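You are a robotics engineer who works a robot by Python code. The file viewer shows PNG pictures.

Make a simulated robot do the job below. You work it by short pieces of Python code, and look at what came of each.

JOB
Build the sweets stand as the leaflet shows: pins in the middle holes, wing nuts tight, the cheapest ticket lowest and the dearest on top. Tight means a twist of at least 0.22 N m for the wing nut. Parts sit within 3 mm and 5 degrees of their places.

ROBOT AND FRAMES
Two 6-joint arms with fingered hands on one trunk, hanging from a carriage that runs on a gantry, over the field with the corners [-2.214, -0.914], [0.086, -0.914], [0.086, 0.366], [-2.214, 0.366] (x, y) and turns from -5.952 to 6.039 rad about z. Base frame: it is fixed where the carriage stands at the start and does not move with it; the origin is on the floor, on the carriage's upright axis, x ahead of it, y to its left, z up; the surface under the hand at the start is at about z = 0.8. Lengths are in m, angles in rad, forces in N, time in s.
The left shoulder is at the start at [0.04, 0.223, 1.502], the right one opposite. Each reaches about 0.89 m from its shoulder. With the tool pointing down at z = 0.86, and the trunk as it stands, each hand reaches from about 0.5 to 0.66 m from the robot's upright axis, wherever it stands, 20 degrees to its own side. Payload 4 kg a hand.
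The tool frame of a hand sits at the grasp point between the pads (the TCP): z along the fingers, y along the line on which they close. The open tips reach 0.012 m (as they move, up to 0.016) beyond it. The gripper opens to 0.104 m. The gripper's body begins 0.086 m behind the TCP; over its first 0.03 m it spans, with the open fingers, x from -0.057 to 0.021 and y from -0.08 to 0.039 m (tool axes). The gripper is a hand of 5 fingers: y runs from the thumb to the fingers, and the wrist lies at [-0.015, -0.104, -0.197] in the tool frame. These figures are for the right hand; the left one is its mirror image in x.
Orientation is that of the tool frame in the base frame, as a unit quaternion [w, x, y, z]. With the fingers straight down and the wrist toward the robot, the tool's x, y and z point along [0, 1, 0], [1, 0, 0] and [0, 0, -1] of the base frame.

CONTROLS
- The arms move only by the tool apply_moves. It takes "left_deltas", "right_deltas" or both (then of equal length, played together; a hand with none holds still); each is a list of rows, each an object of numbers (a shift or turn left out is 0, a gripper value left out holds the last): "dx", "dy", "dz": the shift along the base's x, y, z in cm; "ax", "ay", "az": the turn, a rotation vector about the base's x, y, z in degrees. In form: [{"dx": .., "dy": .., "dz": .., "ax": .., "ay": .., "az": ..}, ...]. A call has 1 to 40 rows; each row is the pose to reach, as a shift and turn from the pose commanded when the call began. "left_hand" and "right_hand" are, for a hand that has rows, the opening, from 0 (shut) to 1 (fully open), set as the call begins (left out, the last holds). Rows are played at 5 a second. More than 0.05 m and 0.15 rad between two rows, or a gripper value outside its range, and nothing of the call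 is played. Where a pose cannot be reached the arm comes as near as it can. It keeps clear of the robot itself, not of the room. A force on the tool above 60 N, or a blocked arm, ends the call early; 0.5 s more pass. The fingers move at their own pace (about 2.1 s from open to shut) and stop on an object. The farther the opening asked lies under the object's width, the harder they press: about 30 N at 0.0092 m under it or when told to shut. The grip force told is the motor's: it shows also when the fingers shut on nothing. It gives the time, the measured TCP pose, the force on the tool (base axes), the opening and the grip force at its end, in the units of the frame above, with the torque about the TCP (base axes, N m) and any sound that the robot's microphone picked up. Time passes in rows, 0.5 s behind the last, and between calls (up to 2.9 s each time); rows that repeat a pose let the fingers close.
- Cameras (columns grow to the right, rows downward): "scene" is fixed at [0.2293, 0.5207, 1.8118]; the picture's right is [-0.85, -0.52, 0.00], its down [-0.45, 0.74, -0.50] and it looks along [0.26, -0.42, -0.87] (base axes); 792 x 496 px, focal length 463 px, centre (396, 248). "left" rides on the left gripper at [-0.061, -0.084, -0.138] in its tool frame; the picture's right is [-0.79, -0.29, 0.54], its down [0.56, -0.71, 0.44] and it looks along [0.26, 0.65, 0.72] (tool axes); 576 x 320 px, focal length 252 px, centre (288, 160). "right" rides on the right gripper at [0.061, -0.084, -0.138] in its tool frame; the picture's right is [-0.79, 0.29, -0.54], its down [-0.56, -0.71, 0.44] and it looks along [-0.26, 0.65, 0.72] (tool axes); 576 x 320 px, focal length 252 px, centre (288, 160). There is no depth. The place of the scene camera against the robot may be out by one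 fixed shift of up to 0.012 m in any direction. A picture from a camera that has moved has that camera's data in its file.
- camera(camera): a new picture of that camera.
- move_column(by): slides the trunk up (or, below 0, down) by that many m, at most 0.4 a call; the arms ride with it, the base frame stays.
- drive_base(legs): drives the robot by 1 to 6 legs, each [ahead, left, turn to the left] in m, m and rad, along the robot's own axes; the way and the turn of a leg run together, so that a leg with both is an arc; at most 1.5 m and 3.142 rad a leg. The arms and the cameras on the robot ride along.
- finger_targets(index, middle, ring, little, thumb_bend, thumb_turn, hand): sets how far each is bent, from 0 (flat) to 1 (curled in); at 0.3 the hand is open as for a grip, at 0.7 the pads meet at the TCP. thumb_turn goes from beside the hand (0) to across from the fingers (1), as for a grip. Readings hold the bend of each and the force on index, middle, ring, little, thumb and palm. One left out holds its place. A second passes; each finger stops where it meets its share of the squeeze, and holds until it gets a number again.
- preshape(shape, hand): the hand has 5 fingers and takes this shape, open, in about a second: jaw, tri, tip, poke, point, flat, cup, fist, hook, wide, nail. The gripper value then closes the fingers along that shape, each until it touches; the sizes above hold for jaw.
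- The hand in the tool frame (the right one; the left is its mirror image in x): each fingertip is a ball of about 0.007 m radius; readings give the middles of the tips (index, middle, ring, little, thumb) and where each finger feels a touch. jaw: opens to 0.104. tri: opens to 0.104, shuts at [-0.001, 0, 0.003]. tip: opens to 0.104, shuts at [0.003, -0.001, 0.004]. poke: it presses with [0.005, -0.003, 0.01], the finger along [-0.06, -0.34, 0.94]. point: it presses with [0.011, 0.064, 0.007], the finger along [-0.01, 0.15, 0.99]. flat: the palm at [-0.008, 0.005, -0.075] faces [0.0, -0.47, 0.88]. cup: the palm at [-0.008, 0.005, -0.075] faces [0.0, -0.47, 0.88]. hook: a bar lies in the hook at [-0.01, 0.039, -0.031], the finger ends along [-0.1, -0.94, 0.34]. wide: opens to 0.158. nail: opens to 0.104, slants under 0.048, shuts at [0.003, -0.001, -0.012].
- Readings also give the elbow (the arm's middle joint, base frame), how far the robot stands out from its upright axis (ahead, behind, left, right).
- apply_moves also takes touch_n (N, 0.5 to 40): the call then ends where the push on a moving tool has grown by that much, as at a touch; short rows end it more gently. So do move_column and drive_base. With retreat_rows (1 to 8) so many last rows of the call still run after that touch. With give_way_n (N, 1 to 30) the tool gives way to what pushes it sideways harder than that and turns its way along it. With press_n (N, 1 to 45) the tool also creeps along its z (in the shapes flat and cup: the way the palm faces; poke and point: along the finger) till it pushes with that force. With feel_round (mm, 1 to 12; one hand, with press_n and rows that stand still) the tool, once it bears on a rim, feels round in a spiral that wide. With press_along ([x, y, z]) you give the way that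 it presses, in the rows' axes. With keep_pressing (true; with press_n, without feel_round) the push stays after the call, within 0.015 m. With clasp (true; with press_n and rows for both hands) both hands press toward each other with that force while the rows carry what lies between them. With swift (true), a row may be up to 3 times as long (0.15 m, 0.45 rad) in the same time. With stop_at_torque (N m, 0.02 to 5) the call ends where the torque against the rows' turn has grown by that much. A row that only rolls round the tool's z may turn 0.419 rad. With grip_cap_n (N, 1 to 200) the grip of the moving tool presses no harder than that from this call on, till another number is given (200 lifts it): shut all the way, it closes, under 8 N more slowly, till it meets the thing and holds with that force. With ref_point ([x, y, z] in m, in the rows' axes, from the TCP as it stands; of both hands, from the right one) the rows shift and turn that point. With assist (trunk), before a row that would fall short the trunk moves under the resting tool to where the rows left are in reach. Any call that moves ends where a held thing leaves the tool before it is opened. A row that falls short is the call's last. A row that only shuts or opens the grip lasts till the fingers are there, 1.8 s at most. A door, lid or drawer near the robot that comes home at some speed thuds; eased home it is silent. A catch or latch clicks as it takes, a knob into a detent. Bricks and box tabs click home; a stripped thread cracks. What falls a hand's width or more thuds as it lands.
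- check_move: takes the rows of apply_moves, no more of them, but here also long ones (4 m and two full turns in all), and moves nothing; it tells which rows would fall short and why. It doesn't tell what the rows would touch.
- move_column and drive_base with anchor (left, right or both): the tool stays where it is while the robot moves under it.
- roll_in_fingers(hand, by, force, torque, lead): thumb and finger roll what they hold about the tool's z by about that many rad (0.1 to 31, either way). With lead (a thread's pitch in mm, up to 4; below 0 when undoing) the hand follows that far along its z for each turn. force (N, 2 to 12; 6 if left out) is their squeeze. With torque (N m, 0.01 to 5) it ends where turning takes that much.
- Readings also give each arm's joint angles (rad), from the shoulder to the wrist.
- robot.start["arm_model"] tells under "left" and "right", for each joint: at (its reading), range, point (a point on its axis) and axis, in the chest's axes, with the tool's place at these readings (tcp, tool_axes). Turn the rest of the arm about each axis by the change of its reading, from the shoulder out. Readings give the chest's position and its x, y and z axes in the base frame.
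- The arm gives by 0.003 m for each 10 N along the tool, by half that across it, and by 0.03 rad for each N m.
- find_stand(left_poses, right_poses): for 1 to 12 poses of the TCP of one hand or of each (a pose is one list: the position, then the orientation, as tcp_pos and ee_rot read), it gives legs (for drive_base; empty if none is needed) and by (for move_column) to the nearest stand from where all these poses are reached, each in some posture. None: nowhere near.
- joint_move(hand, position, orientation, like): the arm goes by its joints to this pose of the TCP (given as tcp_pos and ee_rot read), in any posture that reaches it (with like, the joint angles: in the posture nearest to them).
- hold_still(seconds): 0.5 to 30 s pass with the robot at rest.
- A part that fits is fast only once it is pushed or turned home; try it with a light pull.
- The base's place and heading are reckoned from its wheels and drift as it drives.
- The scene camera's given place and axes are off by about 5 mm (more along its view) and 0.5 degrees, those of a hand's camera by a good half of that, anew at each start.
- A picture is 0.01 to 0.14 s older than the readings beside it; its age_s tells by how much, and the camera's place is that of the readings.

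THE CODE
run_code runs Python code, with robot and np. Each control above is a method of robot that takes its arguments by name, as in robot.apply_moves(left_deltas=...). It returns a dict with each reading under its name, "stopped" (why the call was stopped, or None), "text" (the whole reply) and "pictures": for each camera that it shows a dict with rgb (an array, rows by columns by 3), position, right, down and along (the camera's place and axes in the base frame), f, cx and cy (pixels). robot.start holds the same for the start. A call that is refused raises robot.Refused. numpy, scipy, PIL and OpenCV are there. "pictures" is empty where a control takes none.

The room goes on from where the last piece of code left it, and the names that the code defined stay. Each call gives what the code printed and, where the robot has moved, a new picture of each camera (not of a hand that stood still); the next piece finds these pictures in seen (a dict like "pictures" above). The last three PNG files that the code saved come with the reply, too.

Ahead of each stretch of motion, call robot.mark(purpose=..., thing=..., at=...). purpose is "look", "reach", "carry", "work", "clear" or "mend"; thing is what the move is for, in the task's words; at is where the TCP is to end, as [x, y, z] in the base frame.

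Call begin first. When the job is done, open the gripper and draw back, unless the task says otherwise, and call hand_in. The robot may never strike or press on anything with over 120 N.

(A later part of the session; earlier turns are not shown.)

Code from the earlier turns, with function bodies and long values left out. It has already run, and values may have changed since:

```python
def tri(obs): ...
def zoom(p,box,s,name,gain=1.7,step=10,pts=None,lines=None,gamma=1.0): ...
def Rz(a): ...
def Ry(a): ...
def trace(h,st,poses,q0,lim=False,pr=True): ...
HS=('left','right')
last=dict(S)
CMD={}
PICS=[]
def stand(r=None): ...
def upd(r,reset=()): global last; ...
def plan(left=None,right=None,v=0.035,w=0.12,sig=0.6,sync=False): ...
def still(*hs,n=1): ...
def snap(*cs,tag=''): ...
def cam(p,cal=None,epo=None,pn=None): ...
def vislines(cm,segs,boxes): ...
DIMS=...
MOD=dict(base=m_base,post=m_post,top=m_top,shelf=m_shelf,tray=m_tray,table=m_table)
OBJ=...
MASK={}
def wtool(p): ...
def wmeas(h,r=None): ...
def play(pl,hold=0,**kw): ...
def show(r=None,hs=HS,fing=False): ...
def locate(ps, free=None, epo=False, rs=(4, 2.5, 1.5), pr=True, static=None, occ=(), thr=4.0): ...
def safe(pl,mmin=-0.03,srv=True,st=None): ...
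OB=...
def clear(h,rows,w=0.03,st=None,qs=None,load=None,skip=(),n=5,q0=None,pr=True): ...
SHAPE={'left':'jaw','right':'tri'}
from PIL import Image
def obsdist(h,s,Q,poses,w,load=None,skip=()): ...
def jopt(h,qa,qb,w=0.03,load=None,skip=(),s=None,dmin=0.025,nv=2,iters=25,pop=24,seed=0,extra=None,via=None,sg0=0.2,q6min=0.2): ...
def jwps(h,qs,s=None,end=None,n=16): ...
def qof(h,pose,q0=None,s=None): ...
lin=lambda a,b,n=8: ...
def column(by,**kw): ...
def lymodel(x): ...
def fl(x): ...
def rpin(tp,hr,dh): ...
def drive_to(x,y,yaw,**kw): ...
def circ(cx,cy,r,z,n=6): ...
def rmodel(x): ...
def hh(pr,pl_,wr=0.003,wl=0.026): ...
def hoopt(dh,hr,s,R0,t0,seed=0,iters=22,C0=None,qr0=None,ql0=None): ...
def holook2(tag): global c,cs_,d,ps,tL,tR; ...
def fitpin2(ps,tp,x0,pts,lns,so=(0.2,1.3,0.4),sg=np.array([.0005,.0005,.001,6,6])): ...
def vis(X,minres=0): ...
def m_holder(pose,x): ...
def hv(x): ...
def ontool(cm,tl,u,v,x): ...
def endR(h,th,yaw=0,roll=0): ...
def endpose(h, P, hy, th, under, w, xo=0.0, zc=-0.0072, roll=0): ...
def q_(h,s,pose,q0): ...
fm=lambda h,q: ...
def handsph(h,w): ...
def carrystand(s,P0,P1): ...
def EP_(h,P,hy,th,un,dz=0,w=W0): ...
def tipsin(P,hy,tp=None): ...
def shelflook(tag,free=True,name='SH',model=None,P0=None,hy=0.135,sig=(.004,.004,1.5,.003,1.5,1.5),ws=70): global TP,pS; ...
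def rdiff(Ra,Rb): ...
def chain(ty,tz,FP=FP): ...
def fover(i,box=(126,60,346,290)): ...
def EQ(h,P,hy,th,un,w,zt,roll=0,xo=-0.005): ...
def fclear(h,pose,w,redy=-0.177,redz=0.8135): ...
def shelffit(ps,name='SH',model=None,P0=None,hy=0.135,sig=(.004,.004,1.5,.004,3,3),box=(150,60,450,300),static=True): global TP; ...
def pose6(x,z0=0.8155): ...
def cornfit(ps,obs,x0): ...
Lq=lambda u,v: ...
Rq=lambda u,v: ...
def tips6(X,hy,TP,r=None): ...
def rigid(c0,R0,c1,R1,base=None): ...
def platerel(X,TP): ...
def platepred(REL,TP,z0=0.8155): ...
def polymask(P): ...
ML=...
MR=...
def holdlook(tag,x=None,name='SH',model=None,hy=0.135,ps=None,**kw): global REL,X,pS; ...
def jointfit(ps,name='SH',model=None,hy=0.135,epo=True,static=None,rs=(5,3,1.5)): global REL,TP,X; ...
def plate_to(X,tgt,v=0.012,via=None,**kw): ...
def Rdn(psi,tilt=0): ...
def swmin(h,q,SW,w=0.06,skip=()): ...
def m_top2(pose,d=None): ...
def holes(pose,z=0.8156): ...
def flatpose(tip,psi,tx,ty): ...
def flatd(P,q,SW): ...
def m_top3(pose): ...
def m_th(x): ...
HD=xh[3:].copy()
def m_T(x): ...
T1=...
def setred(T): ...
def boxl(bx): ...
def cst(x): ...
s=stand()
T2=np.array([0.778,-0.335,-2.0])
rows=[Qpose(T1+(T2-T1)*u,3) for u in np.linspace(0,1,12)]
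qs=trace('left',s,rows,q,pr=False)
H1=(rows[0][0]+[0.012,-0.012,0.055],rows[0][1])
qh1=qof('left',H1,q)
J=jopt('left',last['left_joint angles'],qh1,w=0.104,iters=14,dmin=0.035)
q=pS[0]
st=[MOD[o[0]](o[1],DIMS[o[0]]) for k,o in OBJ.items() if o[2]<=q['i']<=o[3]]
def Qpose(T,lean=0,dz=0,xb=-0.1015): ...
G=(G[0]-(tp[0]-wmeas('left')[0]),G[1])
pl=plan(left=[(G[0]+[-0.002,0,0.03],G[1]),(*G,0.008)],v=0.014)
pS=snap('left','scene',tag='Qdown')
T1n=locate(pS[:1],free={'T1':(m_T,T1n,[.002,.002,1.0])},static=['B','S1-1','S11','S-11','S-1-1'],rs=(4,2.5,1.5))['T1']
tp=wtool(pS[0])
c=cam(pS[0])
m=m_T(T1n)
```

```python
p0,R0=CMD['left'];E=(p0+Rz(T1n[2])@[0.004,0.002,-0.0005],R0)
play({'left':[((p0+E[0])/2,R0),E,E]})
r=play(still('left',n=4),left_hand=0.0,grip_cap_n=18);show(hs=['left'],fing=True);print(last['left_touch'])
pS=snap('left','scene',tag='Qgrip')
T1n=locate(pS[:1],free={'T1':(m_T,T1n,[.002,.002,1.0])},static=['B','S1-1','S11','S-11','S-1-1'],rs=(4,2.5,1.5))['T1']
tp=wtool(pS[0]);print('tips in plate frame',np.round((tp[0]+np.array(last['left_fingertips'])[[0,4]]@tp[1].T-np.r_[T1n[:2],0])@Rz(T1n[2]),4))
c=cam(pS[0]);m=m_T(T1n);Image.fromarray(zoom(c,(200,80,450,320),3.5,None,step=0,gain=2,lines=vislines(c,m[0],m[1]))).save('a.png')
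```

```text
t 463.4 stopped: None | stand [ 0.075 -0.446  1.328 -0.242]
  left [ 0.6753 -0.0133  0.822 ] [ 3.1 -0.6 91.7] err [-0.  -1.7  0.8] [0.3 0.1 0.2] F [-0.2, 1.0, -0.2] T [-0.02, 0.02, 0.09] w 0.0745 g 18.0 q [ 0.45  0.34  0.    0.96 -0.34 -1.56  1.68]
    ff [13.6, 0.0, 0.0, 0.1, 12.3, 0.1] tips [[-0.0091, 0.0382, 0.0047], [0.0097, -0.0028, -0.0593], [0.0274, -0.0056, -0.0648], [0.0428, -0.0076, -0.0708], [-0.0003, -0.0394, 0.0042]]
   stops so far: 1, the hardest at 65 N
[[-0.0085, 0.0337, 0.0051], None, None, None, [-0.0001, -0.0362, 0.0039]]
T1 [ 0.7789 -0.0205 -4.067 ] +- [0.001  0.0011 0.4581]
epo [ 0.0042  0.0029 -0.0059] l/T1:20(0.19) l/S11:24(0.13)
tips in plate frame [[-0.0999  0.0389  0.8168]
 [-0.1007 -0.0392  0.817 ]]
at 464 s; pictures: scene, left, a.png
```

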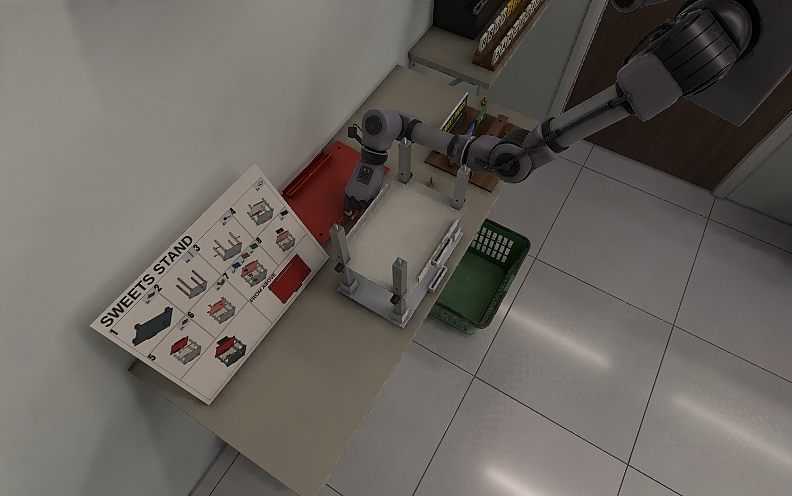

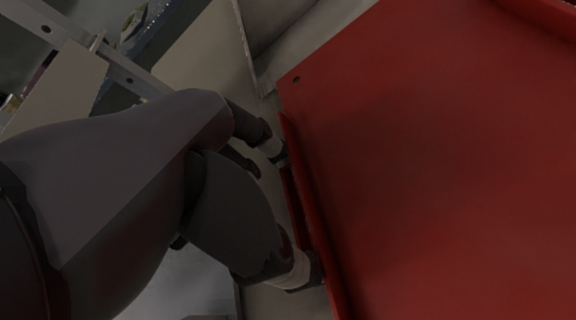

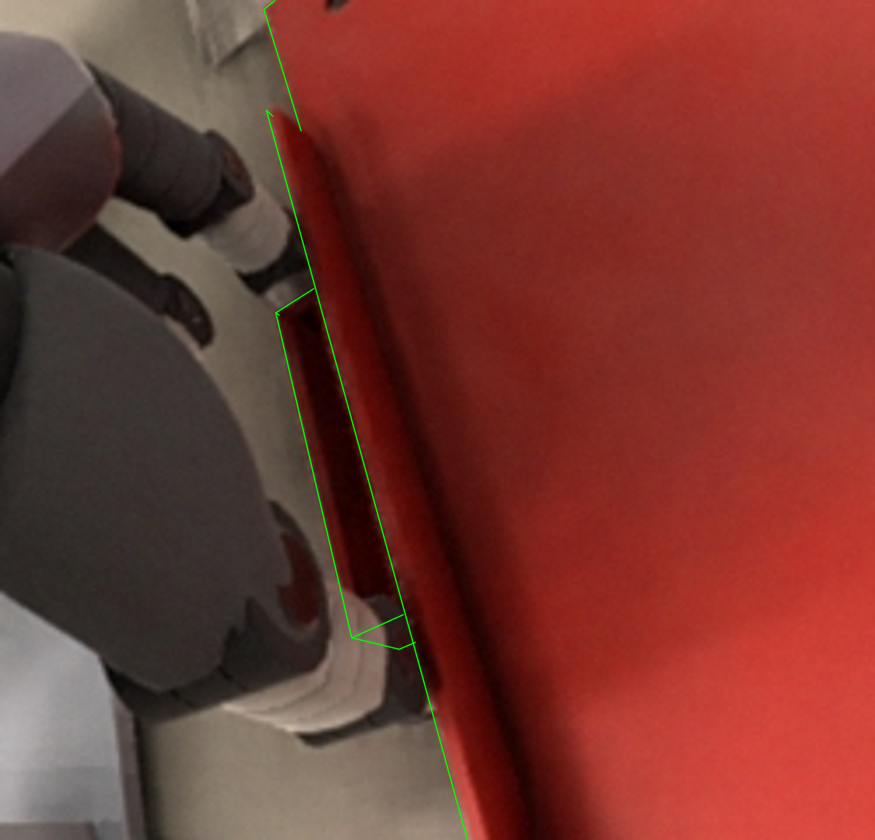

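```python
T1=T1n.copy();T2=np.array([0.773,-0.335,-2.0])
p0,R0=CMD['left'];D=Rz(T2[2]-T1[2]);E=(np.r_[T2[:2],0]+D@(p0-np.r_[T1[:2],0])+[0,0,0.0005],D@R0)
pl=plan(left=[E],v=0.018,sig=1.2);safe(pl);clear('left',pl['left'],0.07,skip=('red','table','redlipF','redlipB'))
robot.mark(purpose='carry',thing='red top',at=list(E[0]))
OBJ['T1'][3]=len(PICS)-1
r=play(pl,left_hand=0.0,grip_cap_n=24);show(hs=['left'],fing=True)
pS=snap('left','scene',tag='Qdrag')
c=cam(pS[0]);m=m_T(T2);Image.fromarray(zoom(c,(0,0,576,320),2.5,None,step=0,gain=2,lines=vislines(c,m[0],m[1]))).save('a.png')
```

```text
left 23 rows m -0.00 |q6| 1.53 dq 0.04 end [ 0.66 -0.2   0.    0.69 -0.72 -1.71  2.04]
  clear left sign-hand23 16mm@22; shelf-hand35 25mm@3; shelf2-hand36 27mm@4; post-1-1-arm7 32mm@0; post1-1-hand23 33mm@6
t 470.5 stopped: None | stand [ 0.075 -0.446  1.328 -0.242]
  left [ 0.6683 -0.3308  0.8239] [ 3.3 -0.6 93.4] err [-0.9 -0.9  2.2] [ 0.2  0.3 -0.2] F [-0.9, 1.3, -0.2] T [0.06, 0.02, 0.11] w 0.0679 g 23.9 q [ 0.65 -0.22  0.    0.71 -0.73 -1.73  2.04]
    ff [22.5, 0.0, 0.1, 0.0, 20.9, 0.0] tips [[-0.0093, 0.037, 0.0053], [0.0097, -0.0028, -0.0593], [0.0276, -0.0052, -0.0659], [0.0428, -0.0076, -0.0708], [-0.0003, -0.0394, 0.0042]]
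   stops so far: 1, the hardest at 65 N
at 471 s; pictures: scene, left, a.png
```

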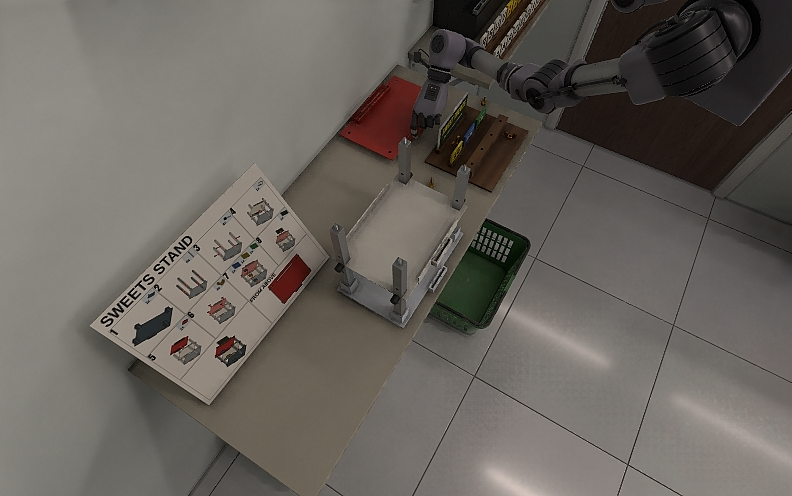

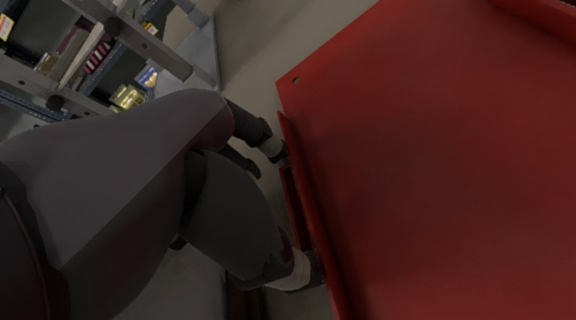

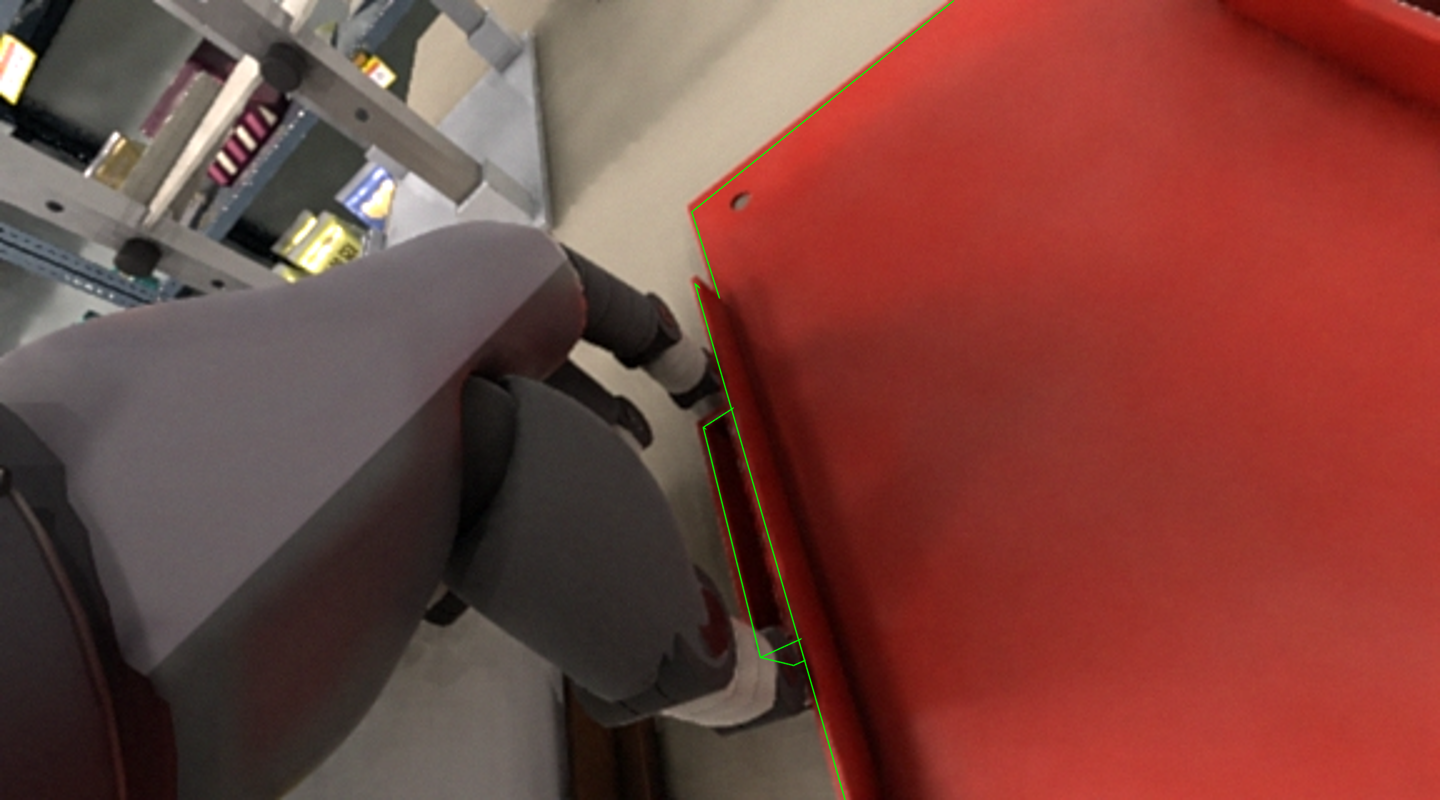

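```python
T2=locate(pS[:1],free={'T2':(m_T,T2,[.003,.003,1.0])},static=['B','S1-1','S11','S-11','S-1-1'],rs=(4,2.5,1.5))['T2'];setred(T2)
PT=np.array([T2[0],T2[1],0.8156,T2[2]]);SHAPE['left']='tri'
for zt in(1.19,1.16,1.13):
  for ys,yw in((-0.32,-2),(-0.335,0),(-0.31,-2)):
    s=[0.084,ys,zt,np.radians(yw)];o=[]
    for h in HS:
        for a in[(37,-0.002,0.088,0.8075),(35,0.012,0.03,0.835)]:
            P=EQ(h,PT,0.145,*a,xo=0.006);q=q_(h,s,P,[0.9,-0.1,0,0.9,0.2,-1.8,1.7]);o.append(None if q is None else (np.round(q[[1,3,5]],2).tolist(),round(float(obsdist(h,s,[q],[P],a[2],None,('red','table'))[0]),3)))
    print(zt,ys,yw,o)
SHAPE['left']='tip'
```

```text
T2 [ 0.7717 -0.3322 -2.0732] +- [0.001  0.0008 0.4606]
epo [ 0.0042  0.0029 -0.0059] l/T2:20(0.16) l/B:56(0.21) l/S11:3(0.18) l/S1-1:27(0.14) l/S-1-1:25(0.18) l/S-11:13(0.16)
1.19 -0.32 -2 [([-0.09, 0.5, -1.62], 0.011), ([-0.07, 0.52, -1.64], 0.005), ([-0.13, 0.49, -1.61], 0.035), ([-0.11, 0.52, -1.63], 0.035)]
1.19 -0.335 0 [None, None, ([-0.12, 0.63, -1.67], 0.035), ([-0.1, 0.66, -1.69], 0.035)]
1.19 -0.31 -2 [([-0.1, 0.49, -1.61], 0.007), ([-0.09, 0.51, -1.63], 0.001), ([-0.11, 0.49, -1.61], 0.035), ([-0.09, 0.52, -1.63], 0.035)]
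1.16 -0.32 -2 [([-0.09, 0.61, -1.72], 0.012), ([-0.07, 0.62, -1.73], 0.006), ([-0.13, 0.6, -1.71], 0.035), ([-0.11, 0.62, -1.72], 0.035)]
1.16 -0.335 0 [([-0.1, 0.46, -1.65], 0.018), ([-0.08, 0.47, -1.66], 0.012), ([-0.12, 0.71, -1.76], 0.035), ([-0.1, 0.73, -1.77], 0.035)]
1.16 -0.31 -2 [([-0.11, 0.6, -1.71], 0.007), ([-0.09, 0.62, -1.73], 0.001), ([-0.11, 0.6, -1.71], 0.035), ([-0.09, 0.62, -1.73], 0.035)]
1.13 -0.32 -2 [([-0.09, 0.67, -1.8], 0.012), ([-0.07, 0.69, -1.81], 0.006), ([-0.13, 0.67, -1.79], 0.035), ([-0.11, 0.69, -1.8], 0.035)]
1.13 -0.335 0 [([-0.1, 0.55, -1.74], 0.019), ([-0.08, 0.56, -1.76], 0.012), ([-0.12, 0.77, -1.83], 0.035), ([-0.1, 0.79, -1.84], 0.035)]
1.13 -0.31 -2 [([-0.11, 0.67, -1.79], 0.008), ([-0.09, 0.68, -1.8], 0.002), ([-0.11, 0.67, -1.79], 0.035), ([-0.09, 0.69, -1.8], 0.035)]
at 471 s; pictures: none, as the robot has not moved
```

```python
SHAPE['left']='tri'
for zt,ys,yw,thl in((1.16,-0.32,-2,37),(1.16,-0.335,-1,42),(1.16,-0.35,0,42),(1.16,-0.345,-1,42),(1.16,-0.36,1,44),(1.18,-0.35,-1,42)):
    s=[0.084,ys,zt,np.radians(yw)];print(s)
    for h,th in(('left',thl),('right',34)):
        rows=[EQ(h,PT,0.145,th,-0.012,0.088,0.8075,xo=0.006),EQ(h,PT,0.145,th,0.012,0.03,0.83,xo=0.006)];qs=[q_(h,s,P,[0.9,-0.1,0,0.9,0.2,-1.8,1.7]) for P in rows]
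        if any(q is None for q in qs):print(h,None);continue
        print('  ',[np.round(q[[1,3,5]],2) for q in qs],end='');clear(h,rows,0.06,st=s,qs=qs,skip=('red','table'),n=2)
SHAPE['left']='tip'
```

```text
[0.084, -0.32, 1.16, np.float64(-0.03490658503988659)]
   [array([-0.07,  0.61, -1.72]), array([-0.08,  0.61, -1.72])]  clear left post-1-1-arm13 7mm@0; post1-1-arm7 16mm@0
   [array([-0.09,  0.62, -1.72]), array([-0.1 ,  0.61, -1.71])]  clear right wall-hand40 35mm@1; redlipB-hand24 63mm@1
[0.084, -0.335, 1.16, np.float64(-0.017453292519943295)]
   [array([-0.1 ,  0.54, -1.69]), array([-0.11,  0.54, -1.7 ])]  clear left wall-hand40 22mm@0; post-1-1-arm13 25mm@0
   [array([-0.1 ,  0.68, -1.74]), array([-0.11,  0.67, -1.73])]  clear right wall-hand40 35mm@1; redlipB-hand24 63mm@1
[0.084, -0.35, 1.16, np.float64(0.0)]
   [array([-0.1 ,  0.45, -1.66]), array([-0.11,  0.46, -1.66])]  clear left wall-hand40 22mm@0; post-1-1-arm13 32mm@0
   [array([-0.1 ,  0.73, -1.76]), array([-0.12,  0.72, -1.75])]  clear right wall-hand40 35mm@1; redlipB-hand24 63mm@1
[0.084, -0.345, 1.16, np.float64(-0.017453292519943295)]
   [array([-0.09,  0.54, -1.7 ]), array([-0.1 ,  0.54, -1.7 ])]  clear left wall-hand40 22mm@0; post-1-1-arm13 30mm@0
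   [array([-0.11,  0.68, -1.74]), array([-0.13,  0.67, -1.73])]  clear right wall-hand40 35mm@1; redlipB-hand24 63mm@1
[0.084, -0.36, 1.16, np.float64(0.017453292519943295)]
   [array([-0.11,  0.33, -1.59]), array([-0.12,  0.34, -1.6 ])]  clear left wall-hand40 22mm@0; post-1-1-arm13 41mm@0
   [array([-0.1 ,  0.78, -1.78]), array([-0.12,  0.77, -1.76])]  clear right wall-hand40 35mm@1; redlipB-hand24 63mm@1
[0.084, -0.35, 1.18, np.float64(-0.017453292519943295)]
   [array([-0.08,  0.46, -1.63]), array([-0.09,  0.47, -1.64])]  clear left wall-hand40 22mm@0; post-1-1-arm13 32mm@0
   [array([-0.12,  0.62, -1.68]), array([-0.13,  0.61, -1.66])]  clear right wall-hand40 35mm@1; redlipB-hand24 63mm@1
at 471 s; pictures: none, as the robot has not moved
```

```python
OBJ['T2']=['topT',T2.copy(),pS[0]['i'],10**6]
sB=[0.084,-0.348,1.165,np.radians(-1)];THE={'left':41,'right':35};XT=0.006
HOV={h:EQ(h,PT,0.145,THE[h],-0.016,0.088,0.8075+0.03,roll=-1.5,xo=XT) for h in HS}
qH={h:q_(h,sB,HOV[h],[0.9,-0.1,0,0.9,0.2,-1.8,1.7]) for h in HS};print(qH)
s=stand();sB1=[sB[0],sB[1],s[2],sB[3]]
print([round(swmin(h,q,lin(s,sB1,12),0.09),3) for h,q in(('left',qH['left']),('right',np.array(last['right_joint angles'])))],[round(swmin(h,qH[h],lin(sB1,sB,8),0.09,('red','table')),3) for h in HS])
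p0,R0=CMD['left'];up=(p0+[0.004,0.003,0.05],R0);qu=qof('left',up)
J=jopt('left',qu,qH['left'],w=0.092,iters=10,dmin=0.03)
pl=plan(left=[(p0+[-0.001,0,0.02],R0,0.014),up]+jwps('left',J),v=0.035,w=0.13);pl['left']=[CMD['left']]*3+pl['left'];safe(pl,mmin=-0.04);clear('left',pl['left'][6:],0.092)
```

```text
{'left': array([ 1.1363, -0.073 ,  0.    ,  0.6937,  0.1817, -1.7913,  1.6584]), 'right': array([ 1.0799, -0.1236,  0.    ,  0.8012,  0.2575, -1.8101,  1.7633])}
[np.float64(0.012), np.float64(0.002)] [np.float64(0.027), np.float64(0.041)]
  jopt left cost 0.54 len 0.35 rot 1.27 slack 0.000 margin -0.01
  left 19 rows m -0.01 |q6| 1.71 dq 0.12 end [ 1.14 -0.07  0.    0.69  0.18 -1.79  1.66]
  clear left wall-hand40 12mm@12; redlipF-hand0 23mm@0; sign-hand19 32mm@0; red-hand0 43mm@0; table-hand0 58mm@0
at 473 s; pictures: scene
```

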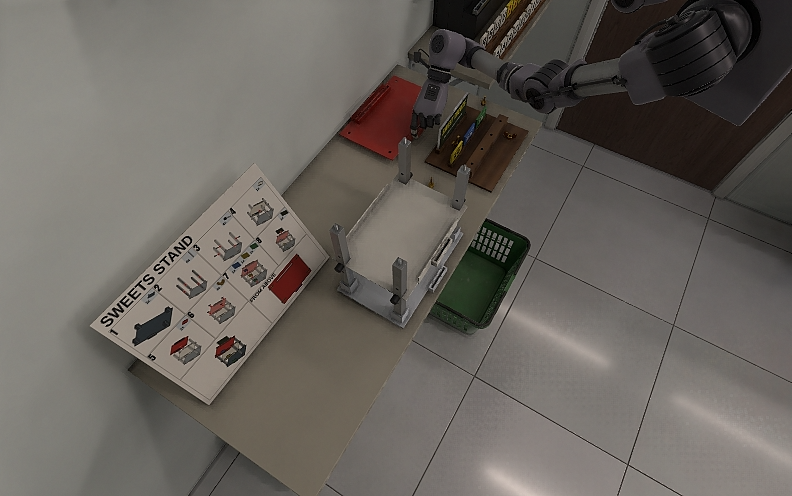

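```python
pc=[p for p in PICS if p['tag']=='atC']
B1=([0.81,-0.98,0.87],[0.085,0.25,0.07],np.eye(3));B2=([0.84,-0.98,0.98],[0.055,0.25,0.18],np.eye(3))
cl,cr=cam(pc[0]),cam(pc[1])
ims=[zoom(c,(0,0,576,320),1.6,None,step=0,gain=2.5,lines=boxl(B1)+boxl(B2)) for c in(cl,cr)]
Image.fromarray(np.hstack(ims)).save('a.png')
for ul,ur in(((377,219),(20,232)),((343,236),(128,222)),((318,247),(195,216))):
    try:print(tri([(cl,ul),(cr,ur)]))
    except Exception as e:print(e)
```

```text
not enough values to unpack (expected 3, got 2)
not enough values to unpack (expected 3, got 2)
not enough values to unpack (expected 3, got 2)
at 473 s; pictures: a.png
```

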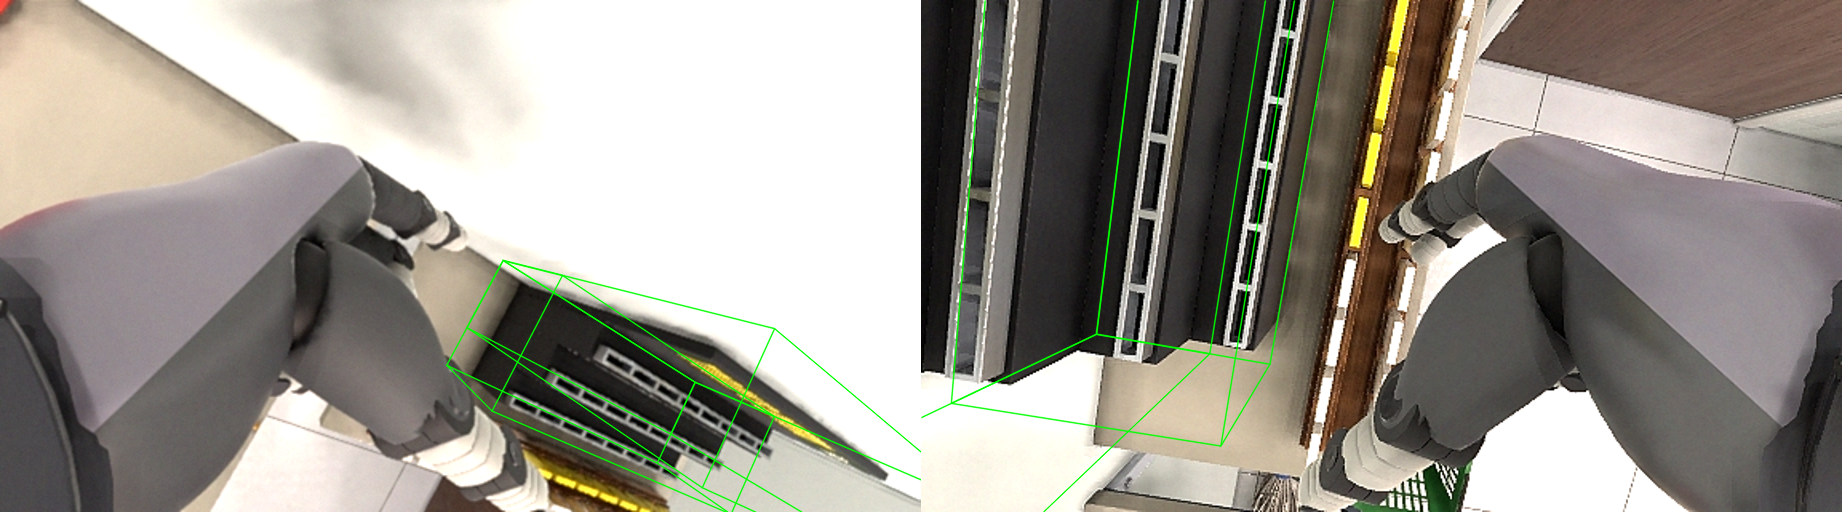

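```python
for ul,ur in(((375,221),(26,236)),((344,236),(129,225)),((319,249),(196,217))):print(tri([(cl,*ul),(cr,*ur)]))
```

```text
(array([ 0.8383, -0.7806,  0.9936]), [array([ 1.57, -0.67]), array([4.45, 1.11])])
(array([ 0.788 , -0.7793,  0.9435]), [array([ 0.76, -0.52]), array([1.71, 0.69])])
(array([ 0.7378, -0.78  ,  0.8949]), [array([ 0.12, -0.11]), array([0.24, 0.12])])
at 473 s; pictures: none, as the robot has not moved
```

```python
OB['board']=([0.805,-1.0,0.85],[0.085,0.225,0.05],np.eye(3));OB['board2']=([0.83,-1.0,0.875],[0.06,0.225,0.075],np.eye(3));OB['board3']=([0.855,-1.0,0.9],[0.035,0.225,0.1],np.eye(3));OB['board4']=([0.875,-1.0,0.98],[0.02,0.225,0.19],np.eye(3))
PRE=(HOV['left'][0]+[-0.03,-0.01,-0.01],HOV['left'][1]);qPRE=q_('left',sB,PRE,qH['left'])
m=[round(swmin(h,q,lin(s,sB1,12),0.09),3) for h,q in(('left',qPRE),('right',np.array(last['right_joint angles'])))];print(m)
J=jopt('left',qu,qPRE,w=0.092,iters=10,dmin=0.03)
pl=plan(left=[(p0+[-0.001,0,0.02],R0,0.014),up]+jwps('left',J),v=0.035,w=0.13);pl['left']=[CMD['left']]*3+pl['left'];safe(pl,mmin=-0.04);d=clear('left',pl['left'][6:],0.092)
assert min(m)>0.03 and d>0.02
robot.mark(purpose='clear',thing='red top',at=list(pl['left'][-1][0]))
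r=play(pl,left_hand=0.86);show(hs=['left']);assert not r['stopped']
robot.mark(purpose='reach',thing='red top',at=list(HOV['left'][0]))
upd(robot.preshape(shape='tri',hand='left'));SHAPE['left']='tri'
drive_to(sB1[0],sB1[1],sB1[3])
pS=snap('left','right','scene',tag='atB')
try:locate(pS,epo=True,rs=(8,4,2.5,1.5))
except Exception as e:print(e)
for h in HS:CMD[h]=wmeas(h)
show()
ims=[]
for q in pS[:2]:
    c=cam(q);m=m_T(T2);ims.append(zoom(c,(0,0,576,320),1.6,None,step=0,gain=2,lines=vislines(c,m[0],m[1])))
Image.fromarray(np.hstack(ims)).save('a.png')
```

```text
[np.float64(0.043), np.float64(0.073)]
  jopt left cost 0.38 len 0.24 rot 1.00 slack 0.000 margin -0.01
  left 16 rows m -0.01 |q6| 1.71 dq 0.12 end [ 0.98 -0.1   0.    0.98  0.16 -1.92  1.69]
  clear left redlipF-hand0 36mm@0; wall-hand40 43mm@7; sign-hand19 46mm@0; red-hand0 55mm@0; table-hand0 70mm@0
t 480.1 stopped: None | stand [ 0.075 -0.446  1.328 -0.242]
  left [ 0.7549 -0.4603  1.0298] [-2.  48.5 73.5] err [-1.9  0.2 -1.2] [ 0.5  0.1 -0.1] F [0.6, 0.7, -0.7] T [0.02, -0.01, 0.02] w 0.0907 g 0.0 q [ 0.96 -0.11  0.    1.    0.14 -1.93  1.7 ]
   stops so far: 1, the hardest at 65 N
t 482.7 stopped: None | stand [ 0.086 -0.348  1.328 -0.019]
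  left [ 0.7513 -0.2137  1.0303] [-1.9 48.6 86.3] err [0. 0. 0.] [0. 0. 0.] F [-0.1, 1.1, 0.3] T [0.01, 0.0, -0.01] w 0.1031 g 0.1 q [ 0.96 -0.11  0.    1.    0.15 -1.93  1.7 ]
  right [ 0.734  -0.6198  1.0303] [ 12.7  45.4 -93. ] err [0. 0. 0.] [0. 0. 0.] F [-0.5, 0.2, -0.1] T [0.01, 0.0, 0.0] w 0.0976 g 0.1 q [ 0.81  0.08  0.    1.3   0.2  -1.92  1.78]
   stops so far: 1, the hardest at 65 N
epo [ 0.0035  0.0053 -0.0054] l/B:20(0.31) l/T2:53(0.08) r/T2:20(0.10)
t 482.7 stopped: None | stand [ 0.086 -0.348  1.328 -0.019]
  left [ 0.7507 -0.2111  1.0303] [-1.9 48.6 86.3] err [0. 0. 0.] [0. 0. 0.] F [-0.1, 1.1, 0.3] T [0.01, 0.0, -0.01] w 0.1031 g 0.1 q [ 0.96 -0.11  0.    1.    0.15 -1.93  1.7 ]
  right [ 0.7336 -0.6172  1.0303] [ 12.7  45.4 -93. ] err [0. 0. 0.] [0. 0. 0.] F [-0.5, 0.2, -0.1] T [0.01, 0.0, 0.0] w 0.0976 g 0.1 q [ 0.81  0.08  0.    1.3   0.2  -1.92  1.78]
   stops so far: 1, the hardest at 65 N
at 483 s; pictures: scene, right, left, a.png
```

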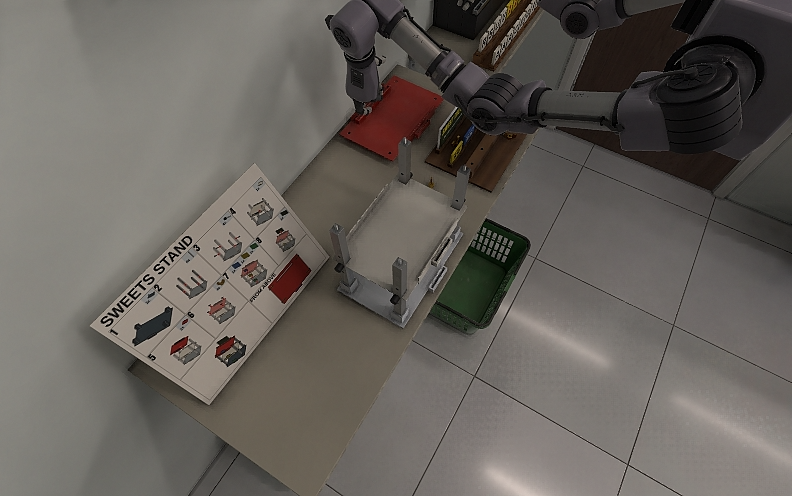

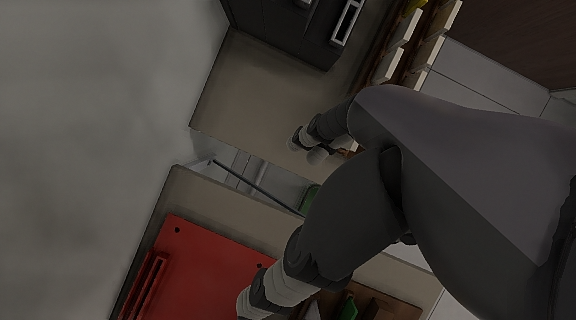

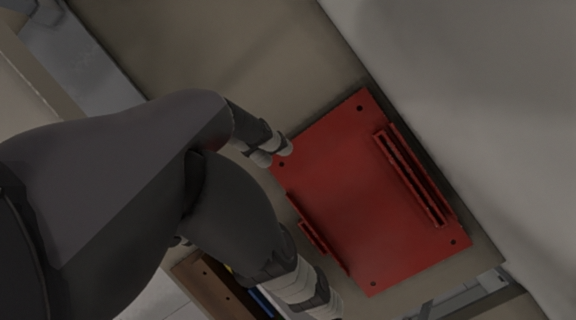

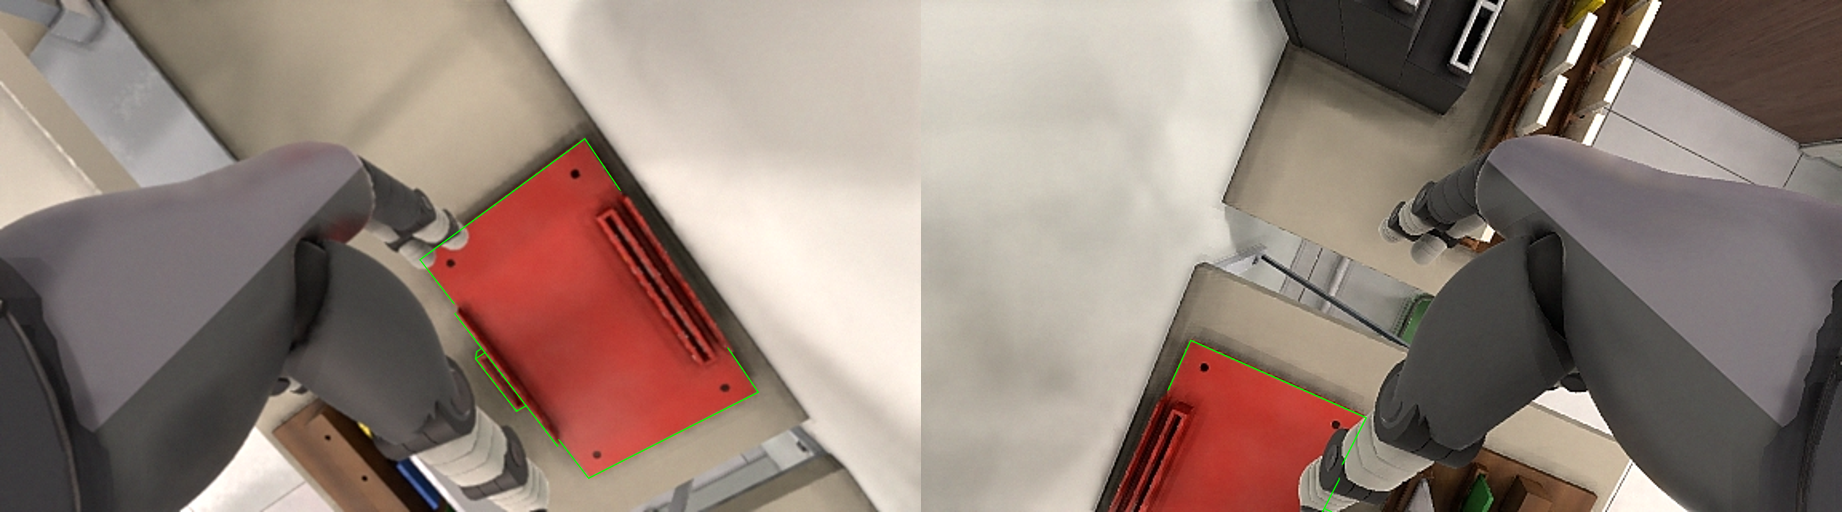

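```python
s=stand();DZ=s[2]-1.165
HOV={h:EQ(h,PT,0.145,THE[h],-0.012,0.088,0.8075+0.022,roll=-1.5,xo=XT) for h in HS}
pl=plan(**{h:[(HOV[h][0]+[0,0,DZ],HOV[h][1])] for h in HS},v=0.03,w=0.1);safe(pl)
for h in HS:
    clear(h,pl[h],0.09);q=trace(h,s,pl[h],last[h+'_joint angles'],pr=False)[-1];print(swmin(h,q,lin(s,np.array(s)-[0,0,DZ,0],8),0.09,('red','table')))
r=play(pl,left_hand=0.84,right_hand=0.84,grip_cap_n=14);assert not r['stopped']
column(-DZ)
def m_T0(x):return m_T(x)
def redlook(tag,P0,sig=(.003,.003,1,.001,.5,.5),mask=False,**kw):
    global pS,TP
    pS=snap('left','right','scene',tag=tag)
    if mask:MASK[pS[0]['i']]=ML;MASK[pS[1]['i']]=MR
    X=shelffit(pS,name='T2',model=m_T0,P0=list(P0),hy=0.145,sig=sig,**kw);tips6(X,0.1448,TP);return X
X=redlook('red_hov',[*T2,0,0,0])
```

```text
left 8 rows m 0.08 |q6| 1.78 dq 0.06 end [ 1.12 -0.08  0.    0.71  0.18 -1.78  1.66]
  right 8 rows m 0.07 |q6| 1.80 dq 0.11 end [ 1.07 -0.13  0.    0.8   0.25 -1.8   1.76]
  clear left wall-hand40 27mm@7; post-1-1-arm13 62mm@0; post1-1-arm7 79mm@0; wall-arm21 87mm@7; post1-1-hand23 121mm@0
0.027451241134012153
  clear right wall-hand40 41mm@7; wall-arm21 105mm@7; board2-hand3 108mm@0; letters-hand6 114mm@0; board3-hand3 117mm@0
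0.0410080577278345
t 490.5 stopped: None | stand [ 0.087 -0.348  1.165 -0.019]
  left [ 0.7837 -0.2048  0.8724] [-2.5 49.  85.8] err [1.5 0.1 2.8] [-0.  -0.2 -0.2] F [0.4, -0.2, -0.5] T [-0.04, 0.04, -0.01] w 0.0883 g 0.0 q [ 1.11 -0.09  0.    0.72  0.18 -1.79  1.67]
  right [ 0.7729 -0.4634  0.8736] [  2.9  54.9 -89.7] err [0.1 1.5 1.5] [-0.1 -0.2 -0. ] F [0.5, 0.3, 0.5] T [0.0, -0.01, 0.01] w 0.0893 g 0.1 q [ 1.06 -0.13  0.    0.81  0.25 -1.8   1.75]
   stops so far: 1, the hardest at 65 N
T2 [ 0.7715 -0.3322 -2.0446 -0.0003  0.0371  0.1088] +- [0.0005 0.0005 0.1218 0.0009 0.4916 0.4851]
epo [ 0.0035  0.0053 -0.0054] l/T2:19(0.14) r/T2:24(0.22)
   left x,under,z-top (mm): index [ 19.3 -11.7  16.7] middle [ -0.6 -11.9  15.4] thumb [ 5.7 54.6 94.7]
   right x,under,z-top (mm): index [ 16.9 -10.   14.6] middle [ -3.  -11.2  14. ] thumb [ 4.2 47.5 97.8]
at 490 s; pictures: scene, right, left, a.png
```

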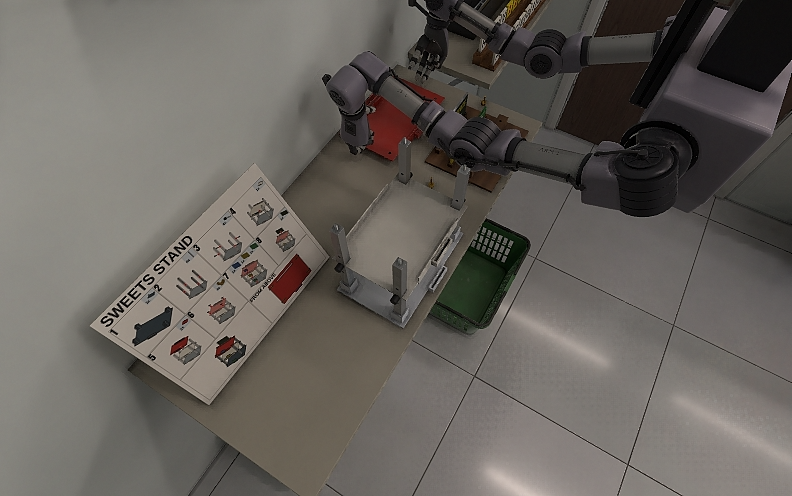

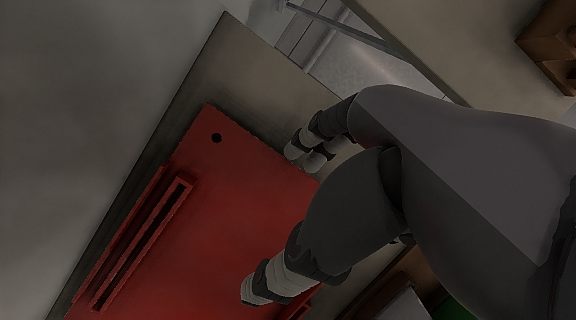

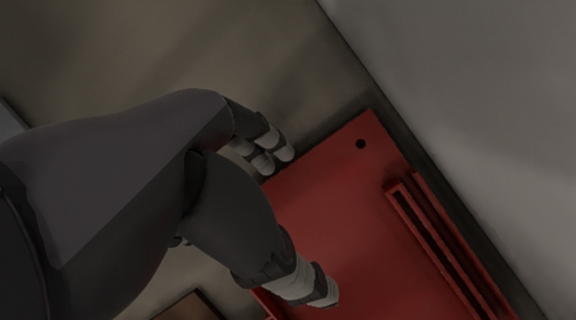

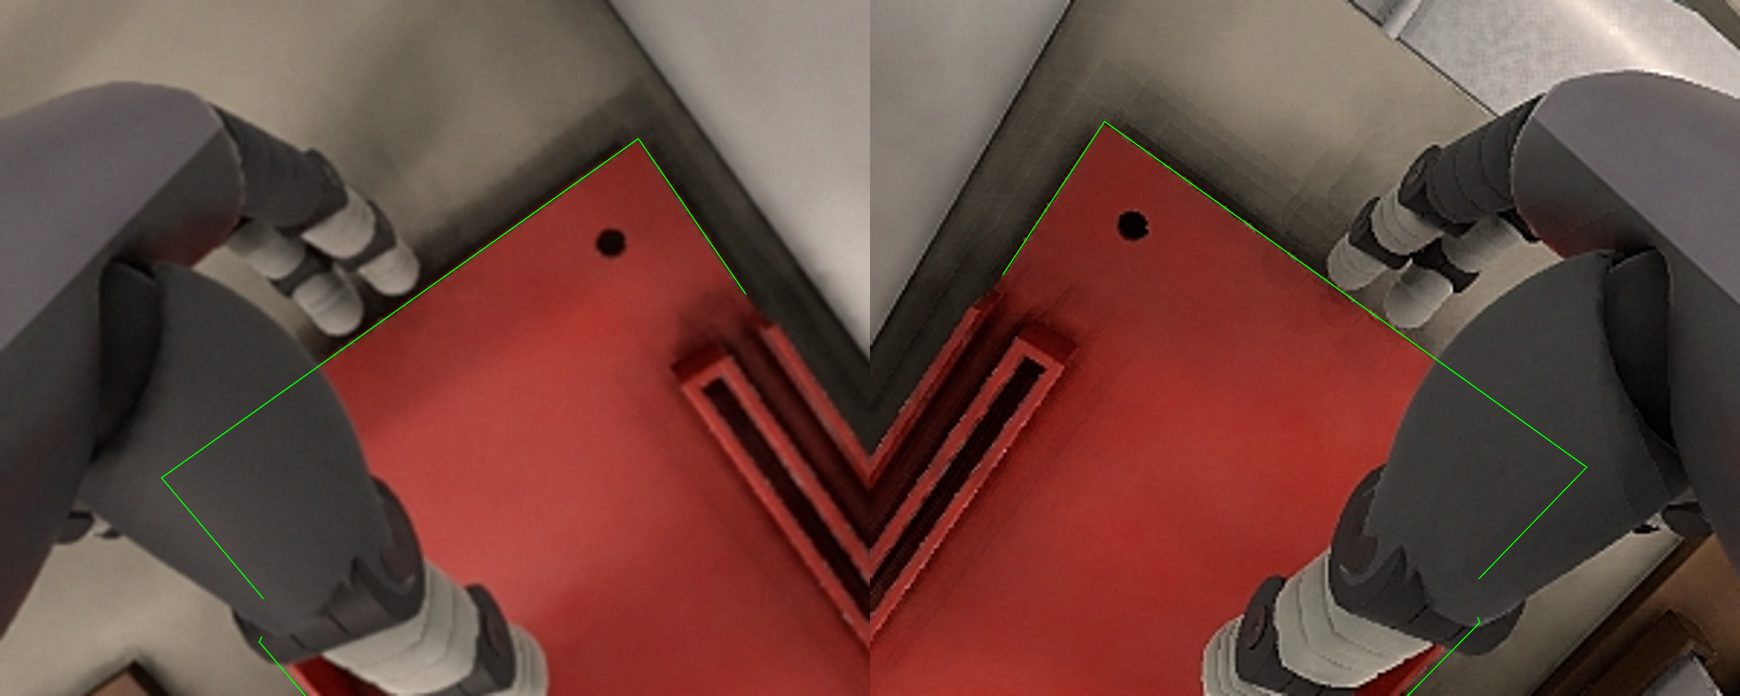

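```python
Rp=Rz(X[2]);dn={'left':Rp@[-0.0028,0,-0.0226],'right':Rp@[0,0,-0.0209]};inn={'left':Rp@[0,-0.0098,0],'right':Rp@[0,0.0088,0]}
pl=plan(**{h:[(CMD[h][0]+dn[h],CMD[h][1],0.008),(CMD[h][0]+dn[h]+inn[h],CMD[h][1],0.0035)] for h in HS},v=0.008,sig=0.4,sync=True);safe(pl)
r=play(pl);show(fing=True);print([last[h+'_touch'] for h in HS])
X=redlook('red_in',X)
```

```text
left 8 rows m 0.10 |q6| 1.75 dq 0.01 end [ 1.08 -0.1   0.    0.71  0.16 -1.75  1.67]
  right 8 rows m 0.06 |q6| 1.74 dq 0.02 end [ 1.05 -0.14  0.    0.76  0.24 -1.74  1.76]
t 492.7 stopped: None | stand [ 0.087 -0.348  1.165 -0.019]
  left [ 0.7812 -0.214   0.8494] [-2.5 48.7 85.9] err [2.2 0.6 2.4] [ 0.2 -0.1 -0.1] F [-0.2, 1.1, 3.0] T [0.22, -0.05, 0.04] w 0.0898 g 0.1 q [ 1.08 -0.1   0.    0.71  0.16 -1.75  1.67]
    ff [5.6, 0.4, 0.1, 0.1, 0.0, 0.0] tips [[-0.0101, 0.0507, 0.0048], [0.0094, 0.0514, 0.0046], [0.0255, -0.0062, -0.055], [0.042, -0.0103, -0.061], [0.0004, -0.0519, 0.0031]]
  right [ 0.7731 -0.4555  0.8533] [  2.9  54.8 -89.7] err [0.  0.6 2.1] [-0.2 -0.2 -0. ] F [-0.1, -1.1, 0.3] T [-0.06, 0.0, 0.01] w 0.0896 g 0.0 q [ 1.05 -0.14  0.    0.77  0.24 -1.75  1.74]
    ff [2.9, 0.6, 0.0, 0.1, 0.0, 0.0] tips [[0.0102, 0.0511, 0.0035], [-0.0101, 0.0517, 0.0037], [-0.0254, -0.0059, -0.0551], [-0.0421, -0.0097, -0.0615], [0.0001, -0.0511, 0.0033]]
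   stops so far: 1, the hardest at 65 N
[[[-0.0072, 0.0517, 0.0076], [0.0097, 0.0454, 0.005], None, None, None], [[0.009, 0.0506, 0.0071], [-0.0104, 0.0456, 0.0045], None, None, None]]
T2 [ 0.7718 -0.333  -1.9893 -0.0004  0.0525  0.0808] +- [0.0005 0.0005 0.1425 0.0009 0.4889 0.4863]
epo [ 0.0035  0.0053 -0.0054] l/T2:19(0.13) r/T2:21(0.15)
   left x,under,z-top (mm): index [16.7 -3.4 -6.3] middle [-2.8 -4.  -7.3] thumb [ 3.7 62.8 71.7]
   right x,under,z-top (mm): index [17.1 -3.3 -6. ] middle [-3.1 -3.5 -7.2] thumb [ 4.5 55.6 77.2]
at 493 s; pictures: scene, right, left, a.png
```

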